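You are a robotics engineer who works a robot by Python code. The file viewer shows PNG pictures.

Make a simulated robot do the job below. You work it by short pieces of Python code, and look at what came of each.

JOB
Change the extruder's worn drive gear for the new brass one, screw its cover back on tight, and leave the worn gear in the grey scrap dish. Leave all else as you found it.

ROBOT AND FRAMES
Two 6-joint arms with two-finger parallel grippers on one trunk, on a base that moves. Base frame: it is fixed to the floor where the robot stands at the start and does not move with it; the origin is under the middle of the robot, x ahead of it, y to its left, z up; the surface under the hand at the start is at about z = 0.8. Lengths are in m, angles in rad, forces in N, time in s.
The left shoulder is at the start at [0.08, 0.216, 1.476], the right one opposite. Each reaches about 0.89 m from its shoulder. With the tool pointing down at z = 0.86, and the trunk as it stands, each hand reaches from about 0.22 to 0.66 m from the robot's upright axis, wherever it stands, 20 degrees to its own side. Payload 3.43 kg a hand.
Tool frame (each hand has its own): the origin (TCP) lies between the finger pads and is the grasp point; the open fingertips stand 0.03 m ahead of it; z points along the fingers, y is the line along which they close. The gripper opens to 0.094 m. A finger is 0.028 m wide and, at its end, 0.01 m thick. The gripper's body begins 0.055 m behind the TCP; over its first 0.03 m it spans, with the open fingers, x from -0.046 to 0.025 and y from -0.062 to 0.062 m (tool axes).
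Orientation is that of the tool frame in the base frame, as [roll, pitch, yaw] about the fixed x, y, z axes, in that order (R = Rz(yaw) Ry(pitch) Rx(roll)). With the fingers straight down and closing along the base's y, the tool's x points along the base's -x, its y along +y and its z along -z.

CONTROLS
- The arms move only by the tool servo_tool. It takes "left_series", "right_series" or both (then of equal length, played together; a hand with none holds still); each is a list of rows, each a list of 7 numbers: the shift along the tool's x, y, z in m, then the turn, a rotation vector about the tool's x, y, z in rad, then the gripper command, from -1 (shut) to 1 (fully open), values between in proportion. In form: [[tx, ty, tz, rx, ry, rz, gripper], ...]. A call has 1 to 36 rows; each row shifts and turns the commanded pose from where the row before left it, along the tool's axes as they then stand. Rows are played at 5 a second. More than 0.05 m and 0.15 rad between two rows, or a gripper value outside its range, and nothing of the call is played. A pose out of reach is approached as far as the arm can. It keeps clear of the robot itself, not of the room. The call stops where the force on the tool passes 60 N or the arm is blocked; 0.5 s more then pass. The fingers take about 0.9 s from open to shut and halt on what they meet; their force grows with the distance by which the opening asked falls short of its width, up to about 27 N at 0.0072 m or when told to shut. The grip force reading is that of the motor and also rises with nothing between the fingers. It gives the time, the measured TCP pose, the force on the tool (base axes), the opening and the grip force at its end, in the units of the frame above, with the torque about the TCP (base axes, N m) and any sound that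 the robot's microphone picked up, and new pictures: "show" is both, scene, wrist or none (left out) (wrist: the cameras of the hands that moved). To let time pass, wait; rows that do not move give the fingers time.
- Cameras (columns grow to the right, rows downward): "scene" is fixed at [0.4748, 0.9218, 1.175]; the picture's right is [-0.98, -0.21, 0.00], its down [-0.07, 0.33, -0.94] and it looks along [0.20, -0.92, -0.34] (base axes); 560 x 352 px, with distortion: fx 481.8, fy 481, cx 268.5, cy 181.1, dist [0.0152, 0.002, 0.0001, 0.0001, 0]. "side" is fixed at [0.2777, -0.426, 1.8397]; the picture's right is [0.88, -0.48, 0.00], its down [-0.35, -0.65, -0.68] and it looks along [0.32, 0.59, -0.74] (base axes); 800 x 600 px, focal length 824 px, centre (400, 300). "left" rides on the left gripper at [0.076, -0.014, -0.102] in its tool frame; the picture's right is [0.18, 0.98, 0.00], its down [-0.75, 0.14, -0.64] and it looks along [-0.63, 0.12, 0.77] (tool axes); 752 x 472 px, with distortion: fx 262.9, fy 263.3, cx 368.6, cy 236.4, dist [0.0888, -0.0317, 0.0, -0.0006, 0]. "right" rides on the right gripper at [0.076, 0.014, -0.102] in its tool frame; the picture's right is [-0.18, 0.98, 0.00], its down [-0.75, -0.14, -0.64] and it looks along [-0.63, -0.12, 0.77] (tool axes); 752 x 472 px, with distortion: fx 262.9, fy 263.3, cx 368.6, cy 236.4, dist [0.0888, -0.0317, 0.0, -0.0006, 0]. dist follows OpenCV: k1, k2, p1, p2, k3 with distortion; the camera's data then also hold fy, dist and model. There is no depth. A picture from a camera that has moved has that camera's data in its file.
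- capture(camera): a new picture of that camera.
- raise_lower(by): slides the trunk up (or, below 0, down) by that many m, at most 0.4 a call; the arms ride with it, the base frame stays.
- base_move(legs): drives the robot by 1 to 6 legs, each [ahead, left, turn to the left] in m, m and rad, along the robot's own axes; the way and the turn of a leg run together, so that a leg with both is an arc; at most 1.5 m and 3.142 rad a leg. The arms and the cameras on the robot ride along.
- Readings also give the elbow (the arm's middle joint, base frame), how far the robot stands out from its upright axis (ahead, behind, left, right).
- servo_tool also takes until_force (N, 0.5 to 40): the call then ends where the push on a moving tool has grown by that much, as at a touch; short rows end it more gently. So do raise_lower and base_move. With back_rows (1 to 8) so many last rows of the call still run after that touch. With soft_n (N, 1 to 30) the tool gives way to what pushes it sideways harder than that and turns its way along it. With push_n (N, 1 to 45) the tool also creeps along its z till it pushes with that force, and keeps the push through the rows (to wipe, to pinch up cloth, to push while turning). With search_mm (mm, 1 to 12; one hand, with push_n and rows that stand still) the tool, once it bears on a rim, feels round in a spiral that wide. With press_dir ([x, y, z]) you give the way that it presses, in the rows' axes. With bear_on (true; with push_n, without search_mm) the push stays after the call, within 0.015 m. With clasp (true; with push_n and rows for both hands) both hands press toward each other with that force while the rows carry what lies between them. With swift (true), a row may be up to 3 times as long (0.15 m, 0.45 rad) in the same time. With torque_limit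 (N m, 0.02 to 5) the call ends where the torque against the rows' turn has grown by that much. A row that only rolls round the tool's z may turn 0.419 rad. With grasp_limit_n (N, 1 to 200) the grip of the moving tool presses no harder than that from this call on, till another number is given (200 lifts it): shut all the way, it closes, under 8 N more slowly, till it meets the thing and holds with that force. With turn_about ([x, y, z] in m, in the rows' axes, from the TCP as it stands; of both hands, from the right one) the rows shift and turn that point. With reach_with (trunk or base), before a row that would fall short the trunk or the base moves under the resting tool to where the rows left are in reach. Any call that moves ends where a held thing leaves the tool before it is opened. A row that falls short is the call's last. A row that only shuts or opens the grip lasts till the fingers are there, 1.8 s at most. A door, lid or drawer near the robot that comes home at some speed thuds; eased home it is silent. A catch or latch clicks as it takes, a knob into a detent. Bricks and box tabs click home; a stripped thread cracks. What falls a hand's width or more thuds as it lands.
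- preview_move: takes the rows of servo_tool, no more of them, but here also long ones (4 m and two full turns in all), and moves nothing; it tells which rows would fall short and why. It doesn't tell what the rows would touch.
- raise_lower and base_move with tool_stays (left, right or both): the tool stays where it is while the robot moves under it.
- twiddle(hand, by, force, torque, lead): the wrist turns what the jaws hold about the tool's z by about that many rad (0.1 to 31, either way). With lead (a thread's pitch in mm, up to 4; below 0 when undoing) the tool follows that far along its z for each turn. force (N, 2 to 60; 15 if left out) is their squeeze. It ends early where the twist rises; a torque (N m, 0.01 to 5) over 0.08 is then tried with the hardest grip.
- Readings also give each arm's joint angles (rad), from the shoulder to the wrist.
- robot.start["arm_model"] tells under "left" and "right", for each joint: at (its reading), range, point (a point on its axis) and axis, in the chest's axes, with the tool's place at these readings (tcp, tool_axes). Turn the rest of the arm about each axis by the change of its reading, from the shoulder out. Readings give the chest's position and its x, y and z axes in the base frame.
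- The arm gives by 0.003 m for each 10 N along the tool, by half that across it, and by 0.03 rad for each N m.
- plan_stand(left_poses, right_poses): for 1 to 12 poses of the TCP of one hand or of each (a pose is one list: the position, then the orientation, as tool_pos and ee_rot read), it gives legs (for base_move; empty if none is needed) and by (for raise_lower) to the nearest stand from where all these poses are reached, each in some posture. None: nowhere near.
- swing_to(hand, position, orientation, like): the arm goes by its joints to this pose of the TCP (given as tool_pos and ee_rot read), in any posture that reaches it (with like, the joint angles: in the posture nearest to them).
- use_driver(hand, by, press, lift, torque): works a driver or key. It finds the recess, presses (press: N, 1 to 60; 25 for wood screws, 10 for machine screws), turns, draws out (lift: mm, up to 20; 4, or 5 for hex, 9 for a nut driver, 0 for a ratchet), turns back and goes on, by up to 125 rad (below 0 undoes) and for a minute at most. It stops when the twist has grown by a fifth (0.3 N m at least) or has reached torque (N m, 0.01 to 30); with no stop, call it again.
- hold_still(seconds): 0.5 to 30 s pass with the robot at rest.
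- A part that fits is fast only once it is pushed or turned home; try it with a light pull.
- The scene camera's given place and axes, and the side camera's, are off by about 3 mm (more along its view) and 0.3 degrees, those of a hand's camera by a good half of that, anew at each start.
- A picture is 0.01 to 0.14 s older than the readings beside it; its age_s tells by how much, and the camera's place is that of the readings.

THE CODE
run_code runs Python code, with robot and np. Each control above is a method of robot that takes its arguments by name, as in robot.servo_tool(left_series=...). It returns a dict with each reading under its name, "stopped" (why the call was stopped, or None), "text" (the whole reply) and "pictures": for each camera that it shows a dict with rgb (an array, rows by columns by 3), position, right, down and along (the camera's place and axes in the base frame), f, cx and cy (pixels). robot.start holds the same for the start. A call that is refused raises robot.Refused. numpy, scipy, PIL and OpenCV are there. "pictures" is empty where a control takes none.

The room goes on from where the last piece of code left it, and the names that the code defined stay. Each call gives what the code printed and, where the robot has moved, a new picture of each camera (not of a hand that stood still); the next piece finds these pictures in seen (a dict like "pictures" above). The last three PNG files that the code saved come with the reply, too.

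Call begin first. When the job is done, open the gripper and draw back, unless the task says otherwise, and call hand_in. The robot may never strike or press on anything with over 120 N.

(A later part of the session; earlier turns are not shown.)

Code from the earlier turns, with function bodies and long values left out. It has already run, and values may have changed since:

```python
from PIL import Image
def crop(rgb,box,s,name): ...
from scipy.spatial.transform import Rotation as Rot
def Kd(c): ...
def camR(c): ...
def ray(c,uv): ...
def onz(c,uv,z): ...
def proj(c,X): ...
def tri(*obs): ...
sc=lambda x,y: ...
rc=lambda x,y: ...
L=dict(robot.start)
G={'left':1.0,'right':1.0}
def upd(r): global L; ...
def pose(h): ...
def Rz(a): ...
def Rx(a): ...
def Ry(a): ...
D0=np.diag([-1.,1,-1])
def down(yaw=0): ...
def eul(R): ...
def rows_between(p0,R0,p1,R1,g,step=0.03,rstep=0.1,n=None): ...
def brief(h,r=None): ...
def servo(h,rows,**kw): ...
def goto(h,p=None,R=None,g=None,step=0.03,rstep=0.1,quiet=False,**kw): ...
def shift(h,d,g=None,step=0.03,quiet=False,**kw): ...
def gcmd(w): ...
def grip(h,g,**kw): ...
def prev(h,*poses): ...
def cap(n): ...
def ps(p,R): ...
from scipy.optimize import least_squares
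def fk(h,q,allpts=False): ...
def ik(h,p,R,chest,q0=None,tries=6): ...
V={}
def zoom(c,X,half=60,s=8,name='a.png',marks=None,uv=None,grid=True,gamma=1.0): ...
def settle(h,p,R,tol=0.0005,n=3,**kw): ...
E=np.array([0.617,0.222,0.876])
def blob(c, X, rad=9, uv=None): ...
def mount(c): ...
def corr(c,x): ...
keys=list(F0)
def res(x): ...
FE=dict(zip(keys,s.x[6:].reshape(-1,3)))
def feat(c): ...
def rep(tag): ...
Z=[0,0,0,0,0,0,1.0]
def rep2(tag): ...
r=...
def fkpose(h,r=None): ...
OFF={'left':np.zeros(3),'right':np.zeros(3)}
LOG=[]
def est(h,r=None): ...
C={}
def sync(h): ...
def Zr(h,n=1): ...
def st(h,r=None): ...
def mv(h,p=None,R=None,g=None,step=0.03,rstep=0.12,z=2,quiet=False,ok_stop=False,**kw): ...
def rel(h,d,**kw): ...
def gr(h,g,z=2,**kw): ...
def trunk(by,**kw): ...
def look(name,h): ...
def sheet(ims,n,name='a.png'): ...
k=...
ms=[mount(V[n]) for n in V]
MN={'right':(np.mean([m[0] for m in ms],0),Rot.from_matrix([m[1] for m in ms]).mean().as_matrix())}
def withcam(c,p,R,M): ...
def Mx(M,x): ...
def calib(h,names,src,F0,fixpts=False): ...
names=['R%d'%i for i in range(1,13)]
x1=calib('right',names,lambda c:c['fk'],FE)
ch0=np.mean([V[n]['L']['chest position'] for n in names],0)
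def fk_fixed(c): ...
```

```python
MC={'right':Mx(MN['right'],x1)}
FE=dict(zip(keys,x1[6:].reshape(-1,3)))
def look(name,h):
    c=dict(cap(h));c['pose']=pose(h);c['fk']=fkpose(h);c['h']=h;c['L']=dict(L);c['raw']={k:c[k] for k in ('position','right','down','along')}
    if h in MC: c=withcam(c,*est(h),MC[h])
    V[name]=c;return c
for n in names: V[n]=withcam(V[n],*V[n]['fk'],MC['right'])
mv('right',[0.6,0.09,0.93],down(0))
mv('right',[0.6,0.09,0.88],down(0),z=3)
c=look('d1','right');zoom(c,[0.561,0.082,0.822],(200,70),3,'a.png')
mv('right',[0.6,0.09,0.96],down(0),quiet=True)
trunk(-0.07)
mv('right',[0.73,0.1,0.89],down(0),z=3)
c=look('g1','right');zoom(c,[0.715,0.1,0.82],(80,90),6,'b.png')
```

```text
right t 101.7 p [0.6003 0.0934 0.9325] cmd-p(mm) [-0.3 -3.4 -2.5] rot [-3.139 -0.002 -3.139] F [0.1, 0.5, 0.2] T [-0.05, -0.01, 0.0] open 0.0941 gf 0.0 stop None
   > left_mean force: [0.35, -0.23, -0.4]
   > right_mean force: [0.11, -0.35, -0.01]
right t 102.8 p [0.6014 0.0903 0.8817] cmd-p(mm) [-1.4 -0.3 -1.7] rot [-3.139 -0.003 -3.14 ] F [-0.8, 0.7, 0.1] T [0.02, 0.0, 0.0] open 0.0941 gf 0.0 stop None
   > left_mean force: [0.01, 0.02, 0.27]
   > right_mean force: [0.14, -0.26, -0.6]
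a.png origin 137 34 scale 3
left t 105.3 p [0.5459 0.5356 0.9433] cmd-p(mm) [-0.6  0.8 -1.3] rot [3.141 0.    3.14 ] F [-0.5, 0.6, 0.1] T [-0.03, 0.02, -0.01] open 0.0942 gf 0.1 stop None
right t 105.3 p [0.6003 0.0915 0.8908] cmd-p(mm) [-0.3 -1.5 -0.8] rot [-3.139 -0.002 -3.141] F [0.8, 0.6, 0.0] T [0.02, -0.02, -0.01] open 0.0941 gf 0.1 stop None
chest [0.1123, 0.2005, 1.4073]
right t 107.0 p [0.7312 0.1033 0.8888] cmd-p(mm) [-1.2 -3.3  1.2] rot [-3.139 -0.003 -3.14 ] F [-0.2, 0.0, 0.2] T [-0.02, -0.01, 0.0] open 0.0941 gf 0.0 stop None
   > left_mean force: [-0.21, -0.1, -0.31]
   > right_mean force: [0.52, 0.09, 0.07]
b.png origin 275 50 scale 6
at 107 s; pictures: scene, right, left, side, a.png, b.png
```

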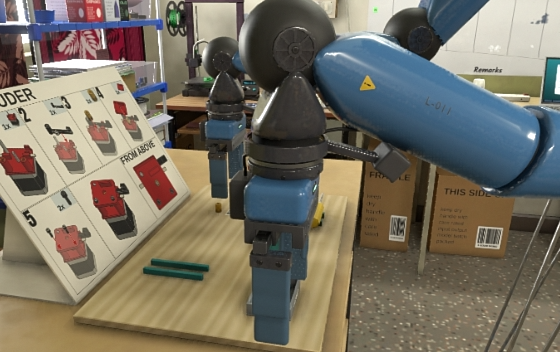

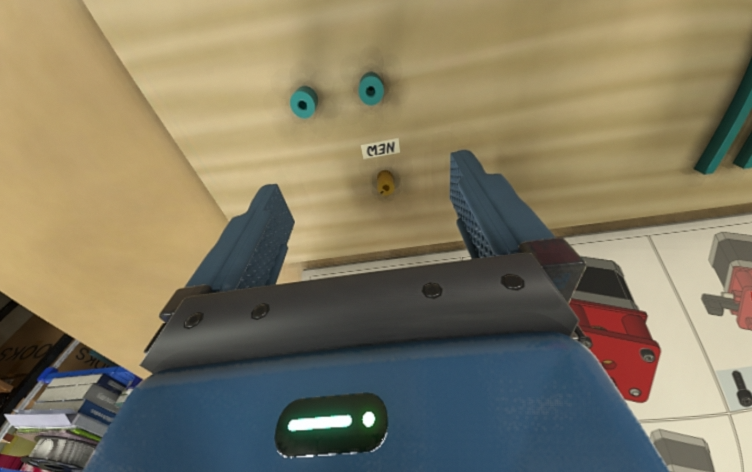

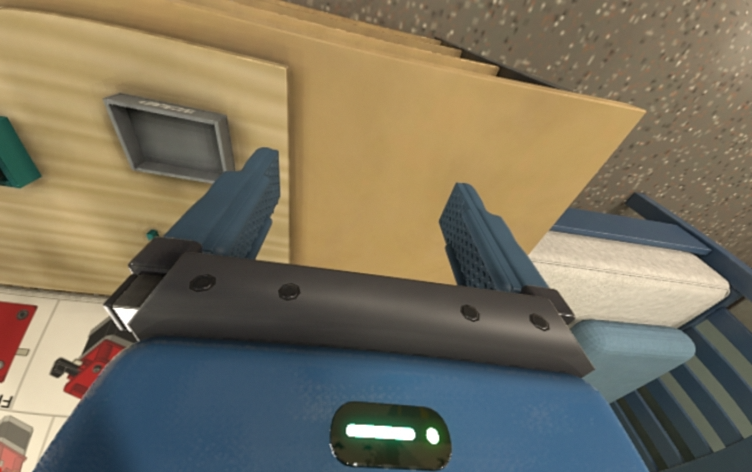

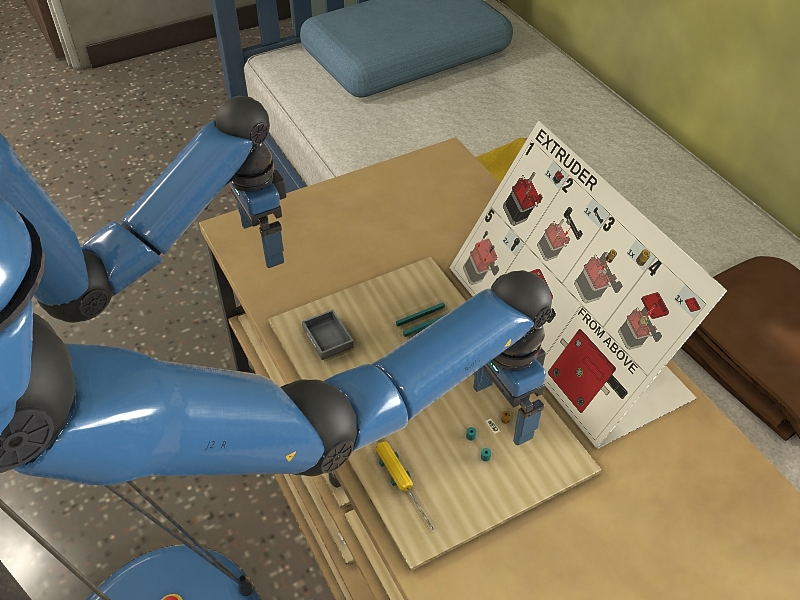

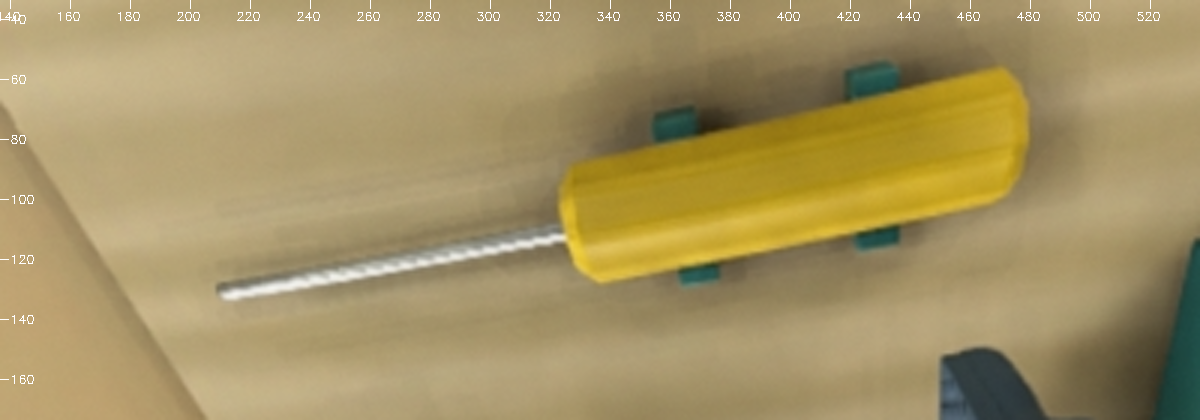

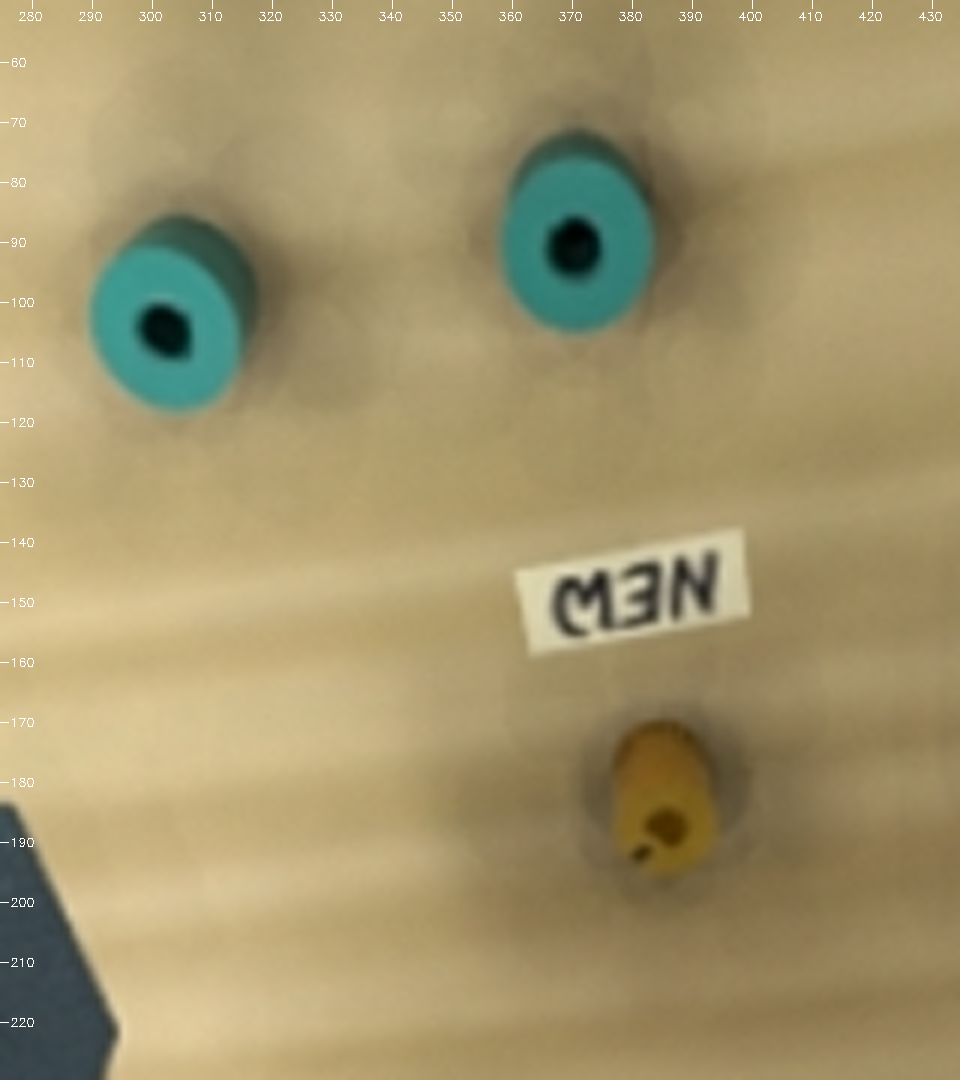

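```python
def fine(h,p=None,R=None,tol=0.0006,n=4,z=3,verbose=True,**kw):
    if p is not None or R is not None: mv(h,p,R,z=z,quiet=True,**kw)
    pt,Rt=C[h]
    for i in range(n):
        pe,Re=est(h);e=pt-pe;er=Rot.from_matrix(Rt@Re.T).as_rotvec()
        if np.abs(e).max()<tol and np.abs(er).max()<0.006: break
        e=np.where(np.abs(e)>tol*0.7,e*0.8,0);er=er*0.8 if np.abs(er).max()>=0.006 else er*0
        r=servo(h,[[*map(float,Rt.T@e),*map(float,Rt.T@er),float(G[h])]]+Zr(h,z))
        if r['stopped']: sync(h);st(h,r);raise RuntimeError('stopped')
    if verbose: st(h)
GN=onz(V['g1'],(385.6,187.3),0.826);print(GN)
ims=[]
fine('right')
for i,(yaw,off,z) in enumerate([(1.57,0.05,0.87),(0.8,0.03,0.87),(-1.57,0.05,0.87),(-0.8,0.01,0.87)]):
    p=GN+Rz(yaw)@np.array([off,0,0]);p[2]=z
    if i==2: mv('right',[0.74,0.1,0.89],down(0),quiet=True)
    mv('right',p,down(yaw),z=4)
    c=look('g%d'%(i+2),'right');ims.append(zoom(c,GN,25,10,None))
sheet(ims,2)
```

```text
[0.749  0.1145 0.826 ]
right t 109.7 p [0.73   0.0997 0.8902] cmd-p(mm) [-0.   0.3 -0.2] rot [-3.139 -0.001 -3.139] F [0.0, -0.2, 0.6] T [-0.03, -0.04, -0.01] open 0.0941 gf 0.2 stop None
right t 113.7 p [0.7485 0.1643 0.8707] cmd-p(mm) [ 0.5  0.2 -0.7] rot [-3.14  -0.007 -1.571] F [0.5, -0.3, 0.8] T [0.0, 0.02, 0.02] open 0.0941 gf 0.0 stop None
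   > left_mean force: [0.17, -0.15, -0.08]
   > right_mean force: [-0.1, 0.01, 0.06]
right t 116.0 p [0.7698 0.1352 0.8707] cmd-p(mm) [ 0.1  0.8 -0.7] rot [-3.137 -0.001 -2.341] F [0.1, 0.1, 0.4] T [-0.02, 0.02, 0.01] open 0.0941 gf 0.0 stop None
   > left_mean force: [-0.29, -0.16, -0.21]
   > right_mean force: [-0.06, -0.23, -0.35]
right t 121.7 p [0.7498 0.0626 0.8735] cmd-p(mm) [-0.8  1.8 -3.5] rot [-3.138  0.002  1.571] F [-0.8, 1.1, 0.0] T [-0.02, 0.03, 0.01] open 0.0941 gf 0.1 stop None
   > left_mean force: [-0.02, 0.17, 0.21]
   > right_mean force: [0.08, 0.05, -0.23]
right t 124.0 p [0.7558 0.1061 0.8721] cmd-p(mm) [ 0.2  1.2 -2.1] rot [-3.134  0.003  2.341] F [-0.5, -0.2, -0.7] T [0.0, 0.04, 0.03] open 0.0941 gf 0.2 stop None
   > left_mean force: [0.03, -0.22, -0.16]
   > right_mean force: [0.15, 0.2, 0.0]
at 124 s; pictures: scene, right, side, a.png
```

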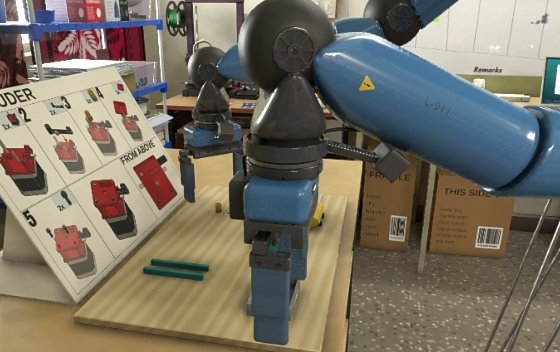

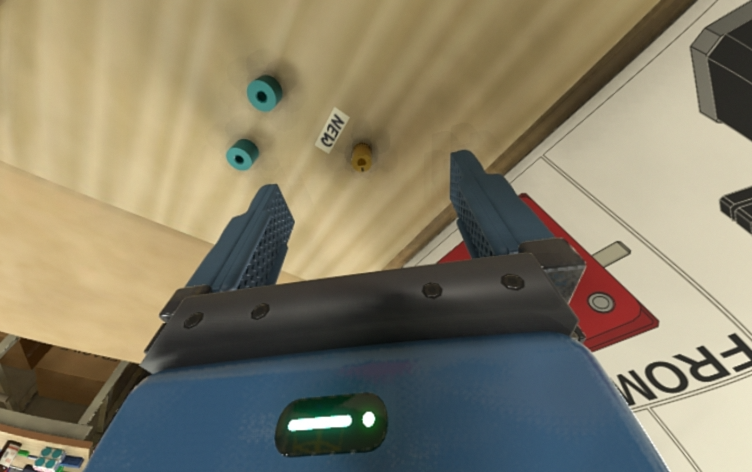

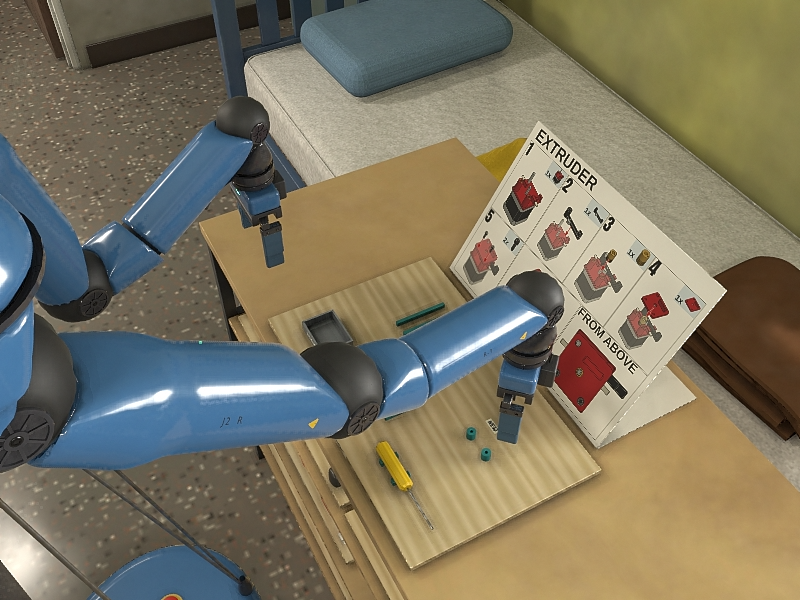

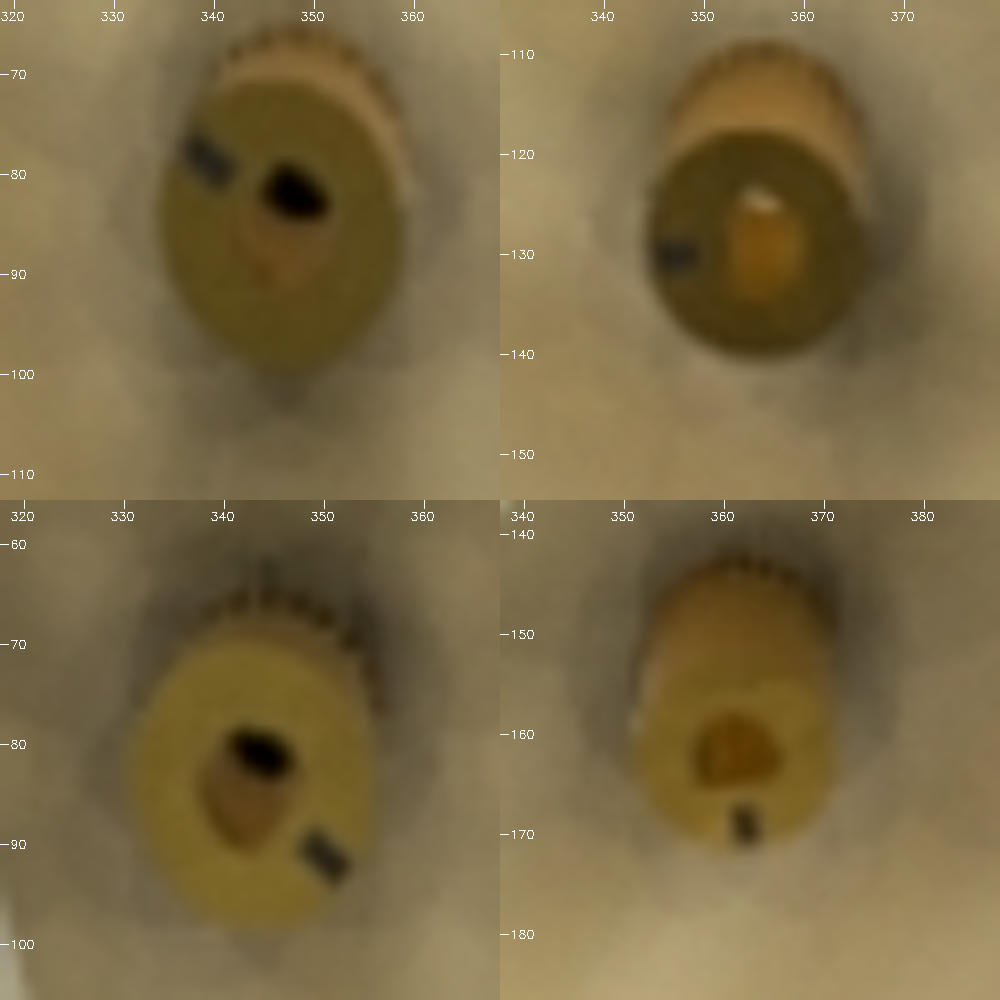

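```python
def px(name,X,half,s,x,y,ox=0,oy=0):
    u,v=proj(V[name],X);hx,hy=(half,half) if np.isscalar(half) else half
    return (V[name],(int(round(u))-hx+(x-ox+.5)/s-.5,int(round(v))-hy+(y-oy+.5)/s-.5))
GN0=GN.copy()
o=lambda n,x,y,ox,oy:px(n,GN0,25,10,x,y,ox,oy)
top=tri(o('g2',281,228,0,0),o('g3',756,244,500,0),o('g4',253,790,0,500),o('g5',737,763,500,500));print(top)
mk=tri(o('g2',209,160,0,0),o('g3',676,256,500,0),o('g4',324,857,0,500),o('g5',745,825,500,500),(V['g1'],(381.4,191.6)));print(mk)
d=mk[0]-top[0];print(d,np.degrees(np.arctan2(d[1],d[0])))
GN=top[0];GNmark=mk[0]
a=onz(*o('g3',644,244,500,0),GN[2]);b=onz(*o('g3',868,244,500,0),GN[2]);print('dia',np.linalg.norm(a-b))
print('h1',tri((V['g1'],(302,104.5)),(V['g5'],(239,159))));print('h2',tri((V['g1'],(370.3,90.7)),(V['g5'],(261.3,96.5))))
print('label',tri((V['g1'],(360.5,144.5)),(V['g5'],(315,145))))
mv('right',[0.66,0.08,0.93],down(0))
```

```text
(array([0.7481, 0.1135, 0.8268]), [0.74, 0.33, 0.71, 0.07])
(array([0.7509, 0.1105, 0.8271]), [0.87, 0.27, 0.89, 0.3, 0.66])
[ 0.0027 -0.003   0.0003] -47.800402094888064
dia 0.011961586310063464
h1 (array([0.6886, 0.0751, 0.8258]), [0.0, 0.0])
h2 (array([0.6887, 0.1145, 0.826 ]), [0.09, 0.09])
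label (array([0.7215, 0.1016, 0.8124]), [0.24, 0.24])
right t 125.9 p [0.6606 0.0794 0.9327] cmd-p(mm) [-0.6  0.6 -2.7] rot [3.141 0.002 3.139] F [0.2, -0.6, -0.1] T [0.01, 0.0, -0.02] open 0.0941 gf 0.0 stop None
   > left_mean force: [0.51, -0.21, -0.32]
   > right_mean force: [-0.02, -0.11, 0.33]
at 126 s; pictures: scene, right, side
```

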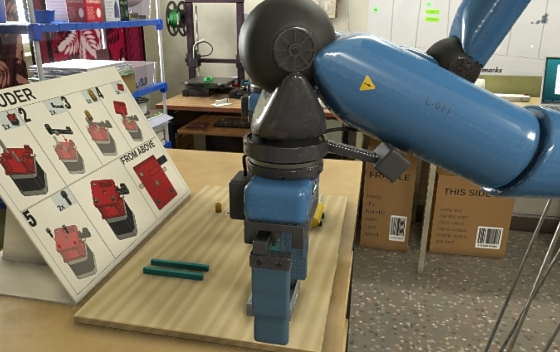

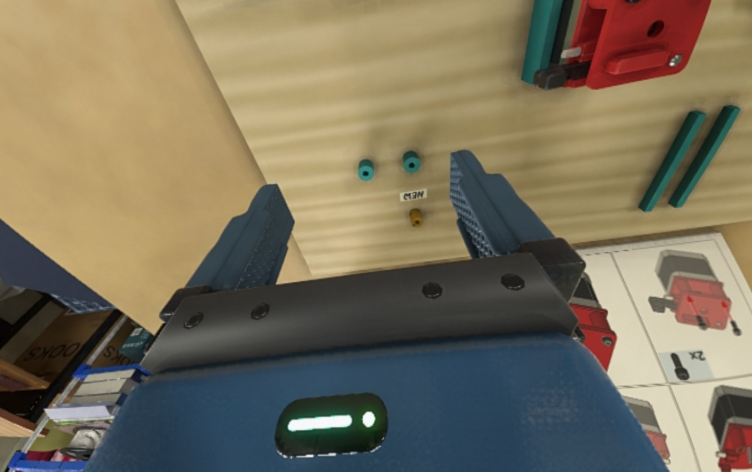

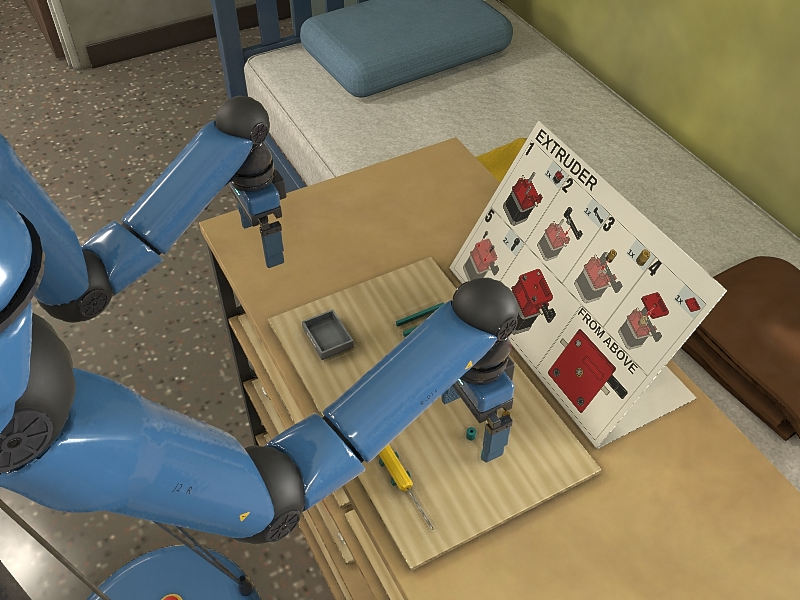

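```python
import io,contextlib
def st(h,r=None):
    p,R=est(h)
    print(h,'t',L['t'],'p',p,'cmd-p',((C[h][0]-p)*1000).round(1),'rot',np.array(eul(R)).round(3),'F',L[h+'_wrist_force'],'T',L[h+'_torque'],'open',L[h+'_opening'],'gf',L[h+'_gripper_force'],'stop',L['stopped'])
    if r is not None:
        for ln in r['text'].split('\n'):
            key=ln.split(':')[0]
            if 'mean force' in key and not key.startswith(h): continue
            if key not in robot.start and not ln.startswith('at ') and 'joints allow' not in ln: print('   >',ln)
mv('right',[0.56,-0.08,0.91],down(0),quiet=True)
trunk(0.07)
sync('left')
mv('left',[0.62,0.24,0.97],down(0),quiet=True)
k=0
for yaw,off,z in [(0,0.04,0.935),(0,-0.01,0.935),(0.8,0.02,0.935),(1.57,0.0,0.935),(1.57,0.035,0.95),(2.2,0.03,0.935),(-0.8,0.03,0.935),(-1.57,0.0,0.935),(-1.57,0.035,0.95),(-2.3,0.02,0.935),(0,0.02,0.99),(0,0.01,0.93)]:
    p=E+Rz(yaw)@np.array([off,0,0]);p[2]=z
    if abs(yaw-Rot.from_matrix(C['left'][1]@D0.T).as_rotvec()[2])>2.5: mv('left',R=down(0),quiet=True)
    mv('left',p,down(yaw),quiet=True,z=4);k+=1
    c=look('L%d'%k,'left')
    print(k,'cmd-fk',((p-c['fk'][0])*1000).round(1),'read-fk',((c['pose'][0]-c['fk'][0])*1000).round(1))
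lnames=['L%d'%i for i in range(1,13)]
ms=[mount(V[n]) for n in lnames]
MN['left']=(np.mean([m[0] for m in ms],0),Rot.from_matrix([m[1] for m in ms]).mean().as_matrix());print(MN['left'])
xl=calib('left',lnames,lambda c:c['fk'],FE)
```

```text
left t 129.4 p [0.5456 0.5347 1.0122] cmd-p [-0.3  1.7 -0.2] rot [3.141 0.001 3.14 ] F [1.1, 0.2, 0.1] T [0.03, 0.02, -0.01] open 0.0942 gf 0.1 stop None
right t 129.4 p [ 0.5587 -0.0819  0.9805] cmd-p [ 1.3  1.9 -0.5] rot [3.141 0.    3.136] F [-0.4, 0.5, 0.1] T [0.04, -0.03, 0.0] open 0.0941 gf 0.1 stop None
chest [0.1117, 0.1995, 1.4742]
1 cmd-fk [ 1.4 -2.1 -0.2] read-fk [-0.7  0.4  0.1]
2 cmd-fk [ 0.5 -2.8  0.6] read-fk [0.6 0.6 0.1]
3 cmd-fk [-1.5  0.1 -0.4] read-fk [-2.8 -1.1 -1.4]
4 cmd-fk [-1.2 -0.8  0.5] read-fk [-1.2 -0.3  0.7]
5 cmd-fk [-0.6 -1.1 -0.9] read-fk [-1.4 -0.4  0.4]
6 cmd-fk [-1.8 -2.  -0.3] read-fk [-1.3 -1.8 -2.6]
7 cmd-fk [-2.3 -1.   0.1] read-fk [-2.2 -0.7 -0.5]
8 cmd-fk [-1.1 -0.9  0.8] read-fk [-2.1  0.1 -0.2]
9 cmd-fk [-0.2 -0.2 -0.3] read-fk [-2.2 -1.9  0. ]
10 cmd-fk [-1.  -0.  -0.7] read-fk [-1.  -0.3  0.6]
11 cmd-fk [-1.2 -0.8  0.9] read-fk [-2.6 -1.2 -0.8]
12 cmd-fk [ 0.8 -1.9  1.3] read-fk [-1.  -0.8 -0.7]
(array([ 0.0759, -0.0145, -0.1024]), array([[ 0.1833, -0.7539, -0.6309],
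       [ 0.983 ,  0.1399,  0.1184],
       [-0.001 , -0.6419,  0.7668]]))
48 [-0.0006  0.0017  0.0003  0.0005  0.0016 -0.0004] 0.9015262909048615
[[0.6044 0.2085 0.8775]
 [0.6046 0.2399 0.8776]
 [0.6202 0.2243 0.8741]
 [0.6359 0.2399 0.8753]]
at 163 s; pictures: scene, right, left, side
```

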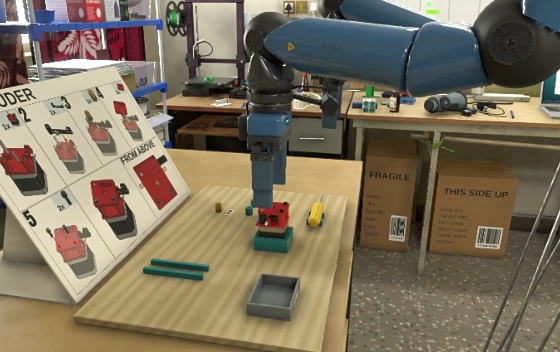

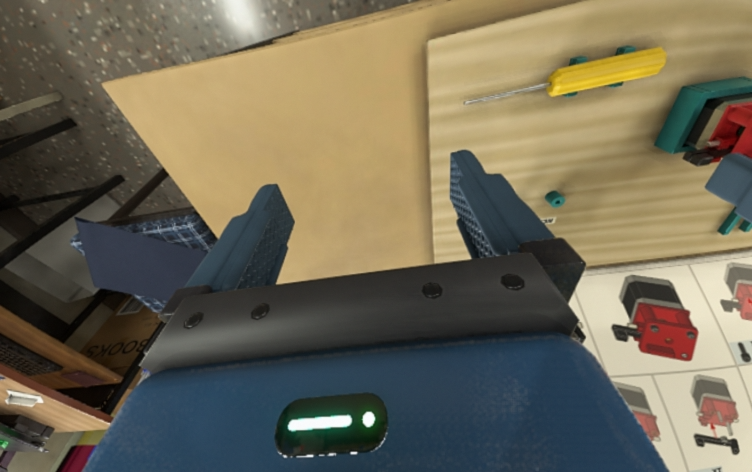

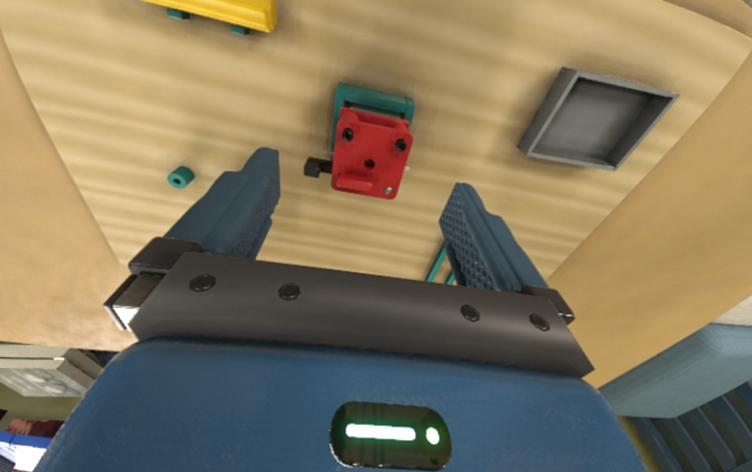

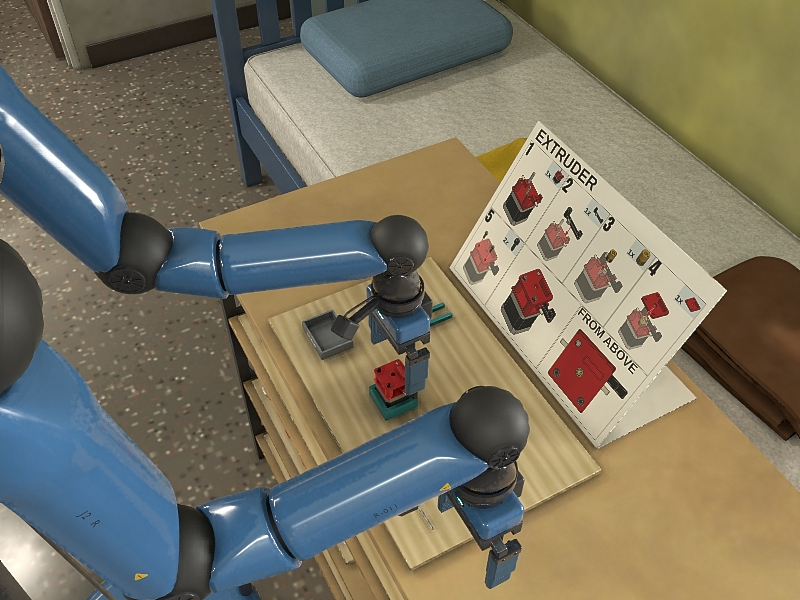

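```python
MC['left']=Mx(MN['left'],xl);FL=dict(zip(keys,xl[6:].reshape(-1,3)))
for n in lnames:
    V[n]=withcam(V[n],*V[n]['fk'],MC['left'])
    b=[(blob(V[n],X),proj(V[n],X)) for X in FL.values()]
    print(n,np.array([a-q for a,q in b]).round(1).tolist())
ims=[zoom(V[n],[0.563,0.115,0.823],(90,60),4,None) for n in ['d1','R8','L8','R4']]
sheet(ims,2)
```

```text
L1 [[-0.5, -2.2], [-0.5, -2.1], [-0.5, -2.0], [-0.6, -2.0]]
L2 [[-1.1, -2.7], [-0.9, -2.5], [-1.0, -2.5], [-0.9, -2.0]]
L3 [[-0.7, 1.5], [-0.6, 1.4], [-0.9, 1.4], [-0.5, 1.3]]
L4 [[-0.3, 0.6], [-0.3, 0.5], [-0.2, 0.8], [-0.2, 0.5]]
L5 [[-0.3, -0.5], [-0.4, -0.4], [-0.5, -0.5], [-0.6, -0.5]]
L6 [[-0.1, 0.0], [-0.1, 0.2], [-0.2, 0.0], [-0.1, -0.0]]
L7 [[1.3, 0.3], [1.3, 0.2], [1.1, 0.1], [1.2, -0.1]]
L8 [[0.3, 0.4], [0.5, 0.3], [0.3, 0.2], [0.6, 0.1]]
L9 [[0.7, 0.4], [0.7, 0.5], [0.6, 0.5], [0.6, 0.4]]
L10 [[-0.7, 0.7], [-0.5, 0.8], [-0.5, 0.8], [-0.5, 1.0]]
L11 [[0.0, 0.8], [-0.2, 0.7], [-0.2, 0.5], [-0.0, 0.4]]
L12 [[1.0, 1.0], [1.0, 0.8], [1.0, 0.7], [1.0, 0.7]]
at 163 s; pictures: a.png
```

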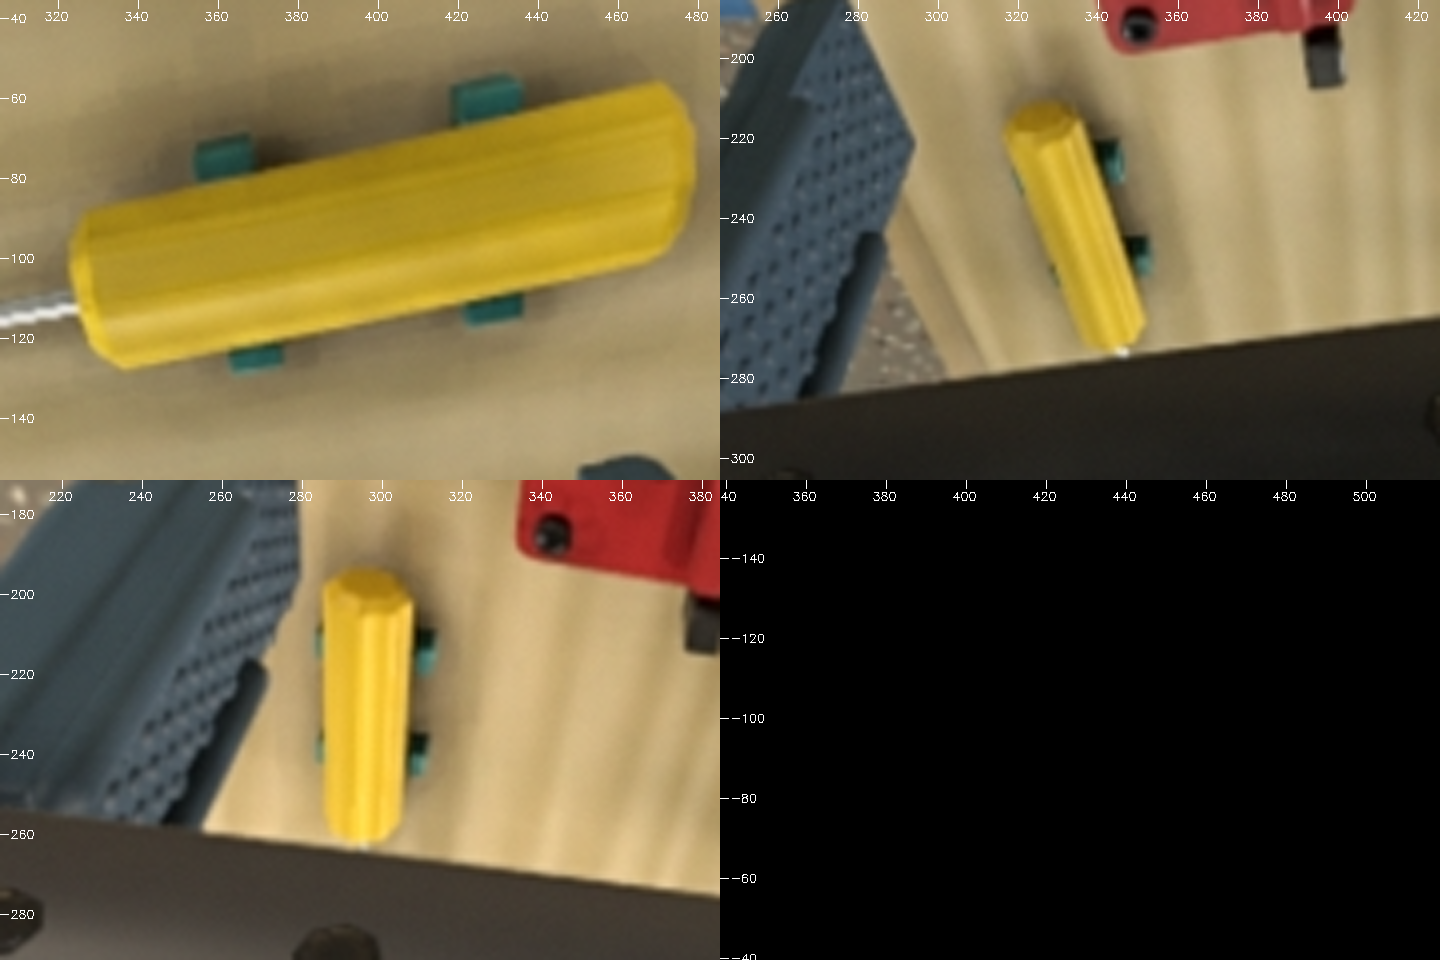

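```python
mv('left',[0.56,0.2,0.94],down(-1.57),quiet=True)
mv('left',[0.54,0.15,0.875],down(-1.57),z=4)
c=look('d2','left');a=zoom(c,[0.563,0.115,0.823],(50,70),6,None)
mv('left',[0.54,0.15,0.96],quiet=True)
mv('left',[0.55,0.45,0.97],down(0),quiet=True)
mv('right',[0.563,0.085,0.93],down(np.pi/2),quiet=True)
fine('right',[0.563,0.085,0.875],down(np.pi/2))
c=look('d3','right');b=zoom(c,[0.563,0.105,0.823],(50,70),6,None)
sheet([a,b],2)
```

```text
left t 167.3 p [0.5411 0.1504 0.8737] cmd-p [-1.1 -0.4  1.3] rot [-3.137  0.     1.571] F [-0.6, -0.1, 0.2] T [-0.02, -0.01, -0.02] open 0.0942 gf 0.1 stop None
   > left_mean force: [0.2, -0.23, -0.62]
right t 177.2 p [0.5629 0.0845 0.8756] cmd-p [ 0.1  0.5 -0.6] rot [ 3.141  0.002 -1.572] F [0.5, 0.5, -0.1] T [0.0, -0.01, 0.0] open 0.0941 gf 0.0 stop None
at 177 s; pictures: scene, right, left, side, a.png
```

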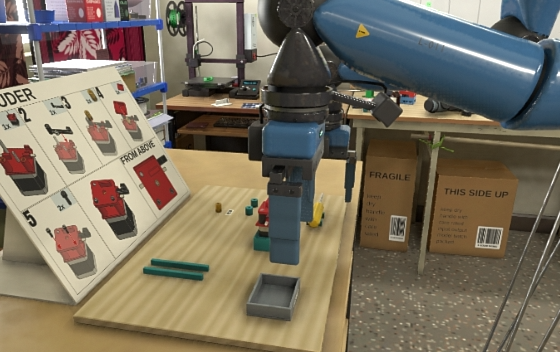

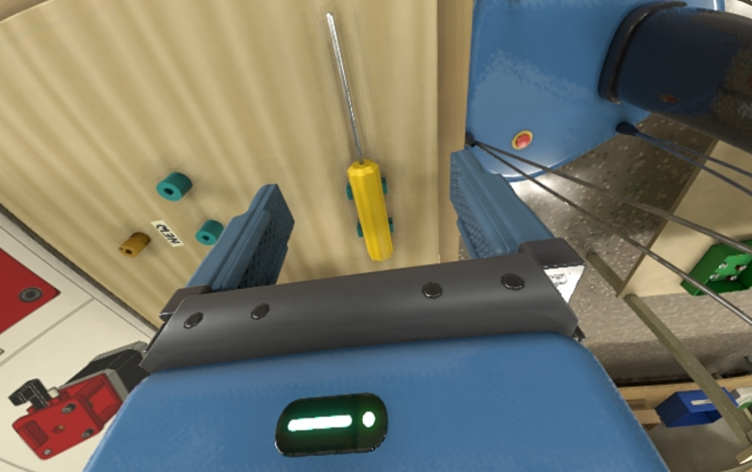

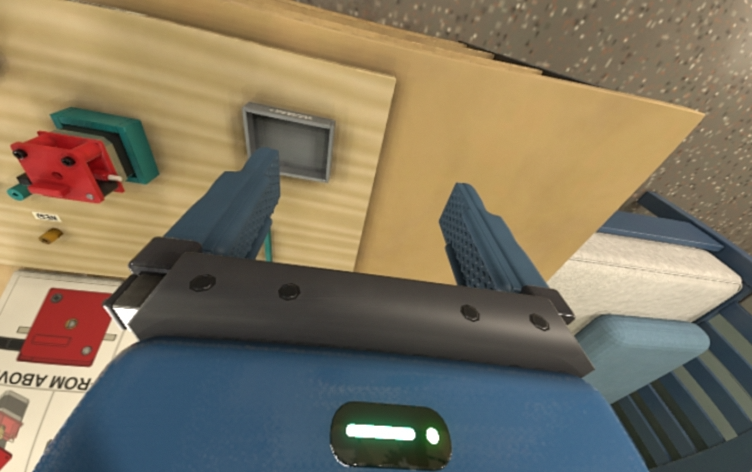

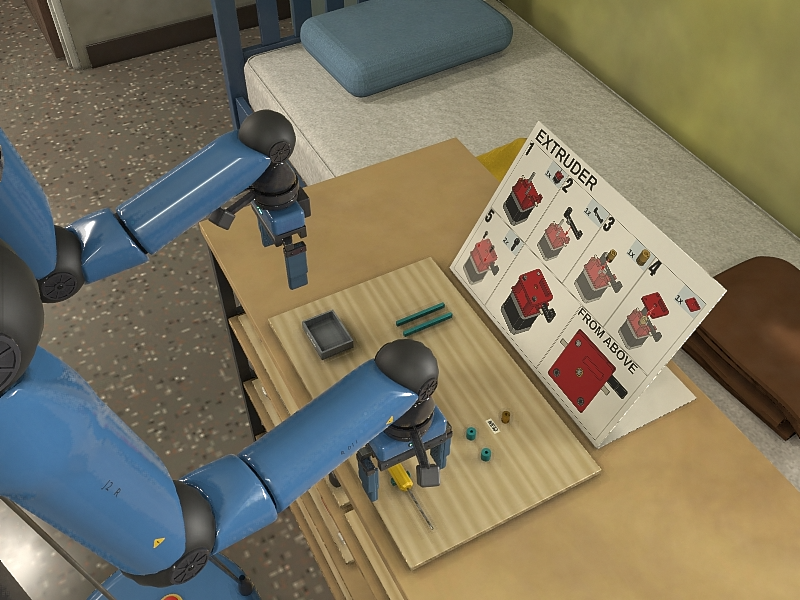

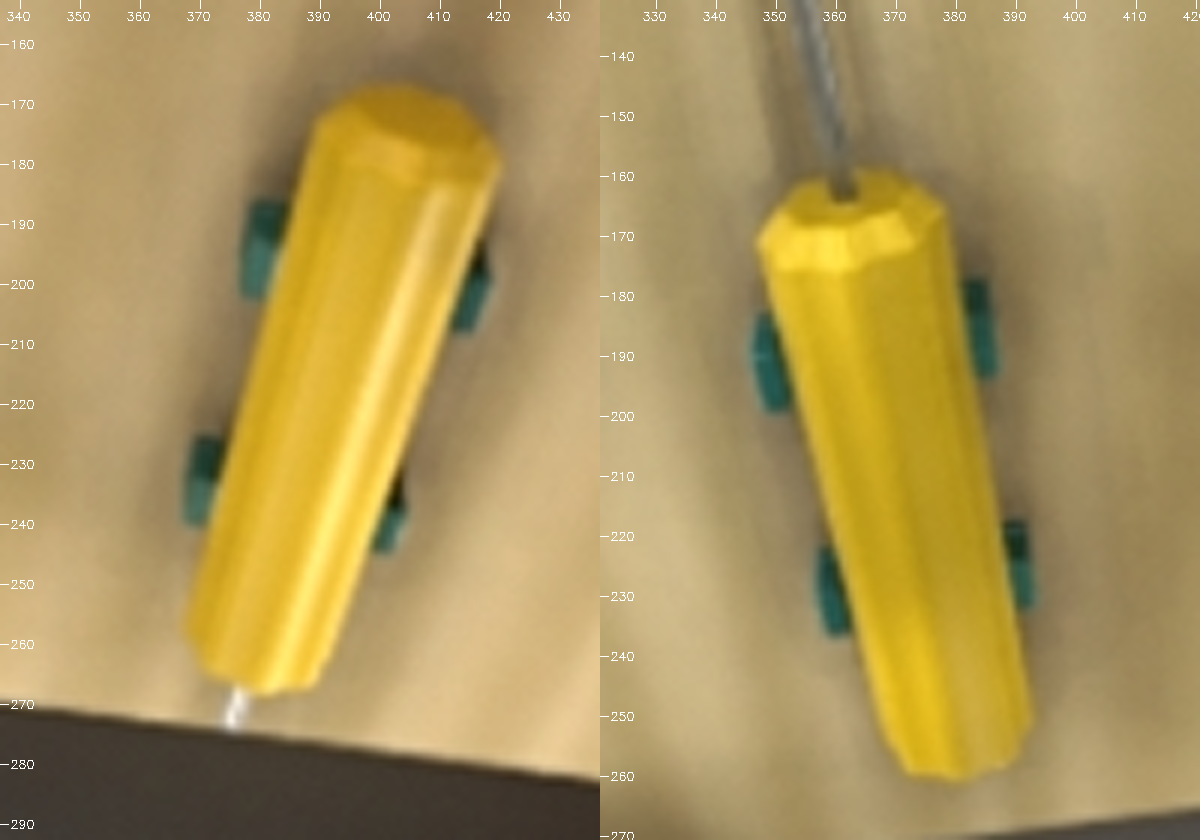

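```python
d1,d2,d3=V['d1'],V['d2'],V['d3']
print('tip',tri((d1,(209,130.5)),(d3,(329.7,13))))
print('front',tri((d1,(326,111.5)),(d3,(361.3,163))))
print('butt',onz(d2,(404,172),0.823),onz(d1,(479,77),0.823))
# lug top corners: far(+x) side, front lug, corner toward +y,+x
print('lug',tri((d1,(363.3,128.5)),(d3,(346,189.5))),tri((d1,(376.5,126.3)),(d3,(348.3,199.5))))
print('lug2',tri((d1,(423,116.5)),(d3,(356.7,229))),tri((d1,(436.5,114.3)),(d3,(358.3,236.5))))
print('lug near',tri((d1,(354,72)),(d3,(385.7,183))),tri((d1,(368,69)),(d3,(387,193))))
for a,b in [((349.5,180),(379,176)),((364,243),(391,240))]:
    print(onz(d3,a,0.823),onz(d3,b,0.823))
print(onz(d1,(400,72.7),0.823),onz(d1,(400,113.5),0.823))
zoom(d3,None,(40,40),10,'a.png',uv=(335,40))
```

```text
tip (array([0.562 , 0.0081, 0.827 ]), [0.72, 0.72])
front (array([0.5631, 0.0758, 0.826 ]), [0.26, 0.26])
butt [0.5641 0.1558 0.823 ] [0.5629 0.1577 0.823 ]
lug (array([0.5772, 0.094 , 0.8216]), [0.58, 0.58]) (array([0.5775, 0.1019, 0.8215]), [0.63, 0.63])
lug2 (array([0.5776, 0.1292, 0.8205]), [0.63, 0.63]) (array([0.578 , 0.1369, 0.8203]), [0.64, 0.64])
lug near (array([0.5498, 0.0948, 0.8204]), [1.1, 1.1]) (array([0.5499, 0.1023, 0.8207]), [1.2, 1.2])
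[0.5736 0.0871 0.823 ] [0.5543 0.0879 0.823 ]
[0.5751 0.1423 0.823 ] [0.5539 0.1432 0.823 ]
[0.553 0.118 0.823] [0.5721 0.1161 0.823 ]
a.png origin 295 0 scale 10
at 177 s; pictures: a.png
```

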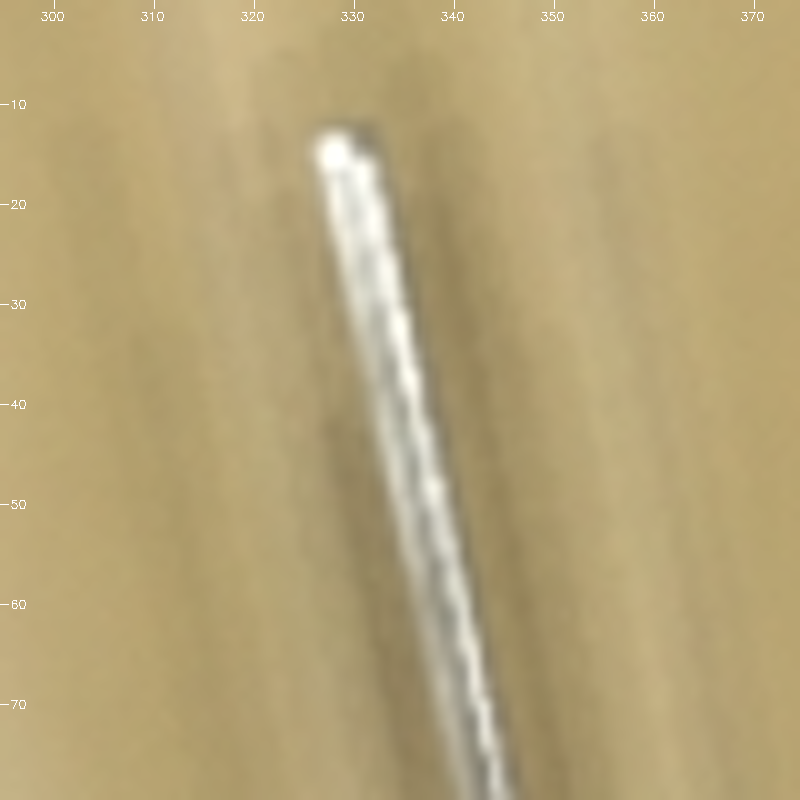

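```python
gr('right',gcmd(0.045))
fine('right',[0.5632,0.0775,0.87],down(np.pi/2))
mv('right',[0.5632,0.0775,0.847],until_force=4,step=0.005)
fine('right')
c=look('d4','right');zoom(c,[0.563,0.08,0.823],(80,70),6,'a.png')
```

```text
right t 178.6 p [0.5632 0.0846 0.875 ] cmd-p [-0.2  0.4 -0. ] rot [ 3.141  0.002 -1.572] F [0.2, 0.8, -0.2] T [-0.02, 0.03, -0.01] open 0.0454 gf 0.0 stop None
   > right_mean force: [0.05, 0.2, 0.03]
right t 183.1 p [0.5628 0.0766 0.8699] cmd-p [0.4 0.9 0.1] rot [ 3.141  0.002 -1.573] F [0.0, -0.6, 0.2] T [0.0, 0.02, 0.01] open 0.0454 gf 0.0 stop None
right t 184.7 p [0.5653 0.0768 0.846 ] cmd-p [-2.1  0.7  1. ] rot [-3.141  0.002 -1.572] F [1.0, -0.1, 0.8] T [-0.02, -0.01, 0.0] open 0.0454 gf 0.0 stop None
   > right_mean force: [-0.05, -0.24, -0.05]
right t 188.3 p [0.5626 0.0781 0.8465] cmd-p [ 0.6 -0.6  0.5] rot [ 3.141  0.002 -1.572] F [0.0, -0.4, -0.5] T [0.0, 0.01, -0.03] open 0.0454 gf 0.1 stop None
a.png origin 284 131 scale 6
at 188 s; pictures: scene, right, side, a.png
```

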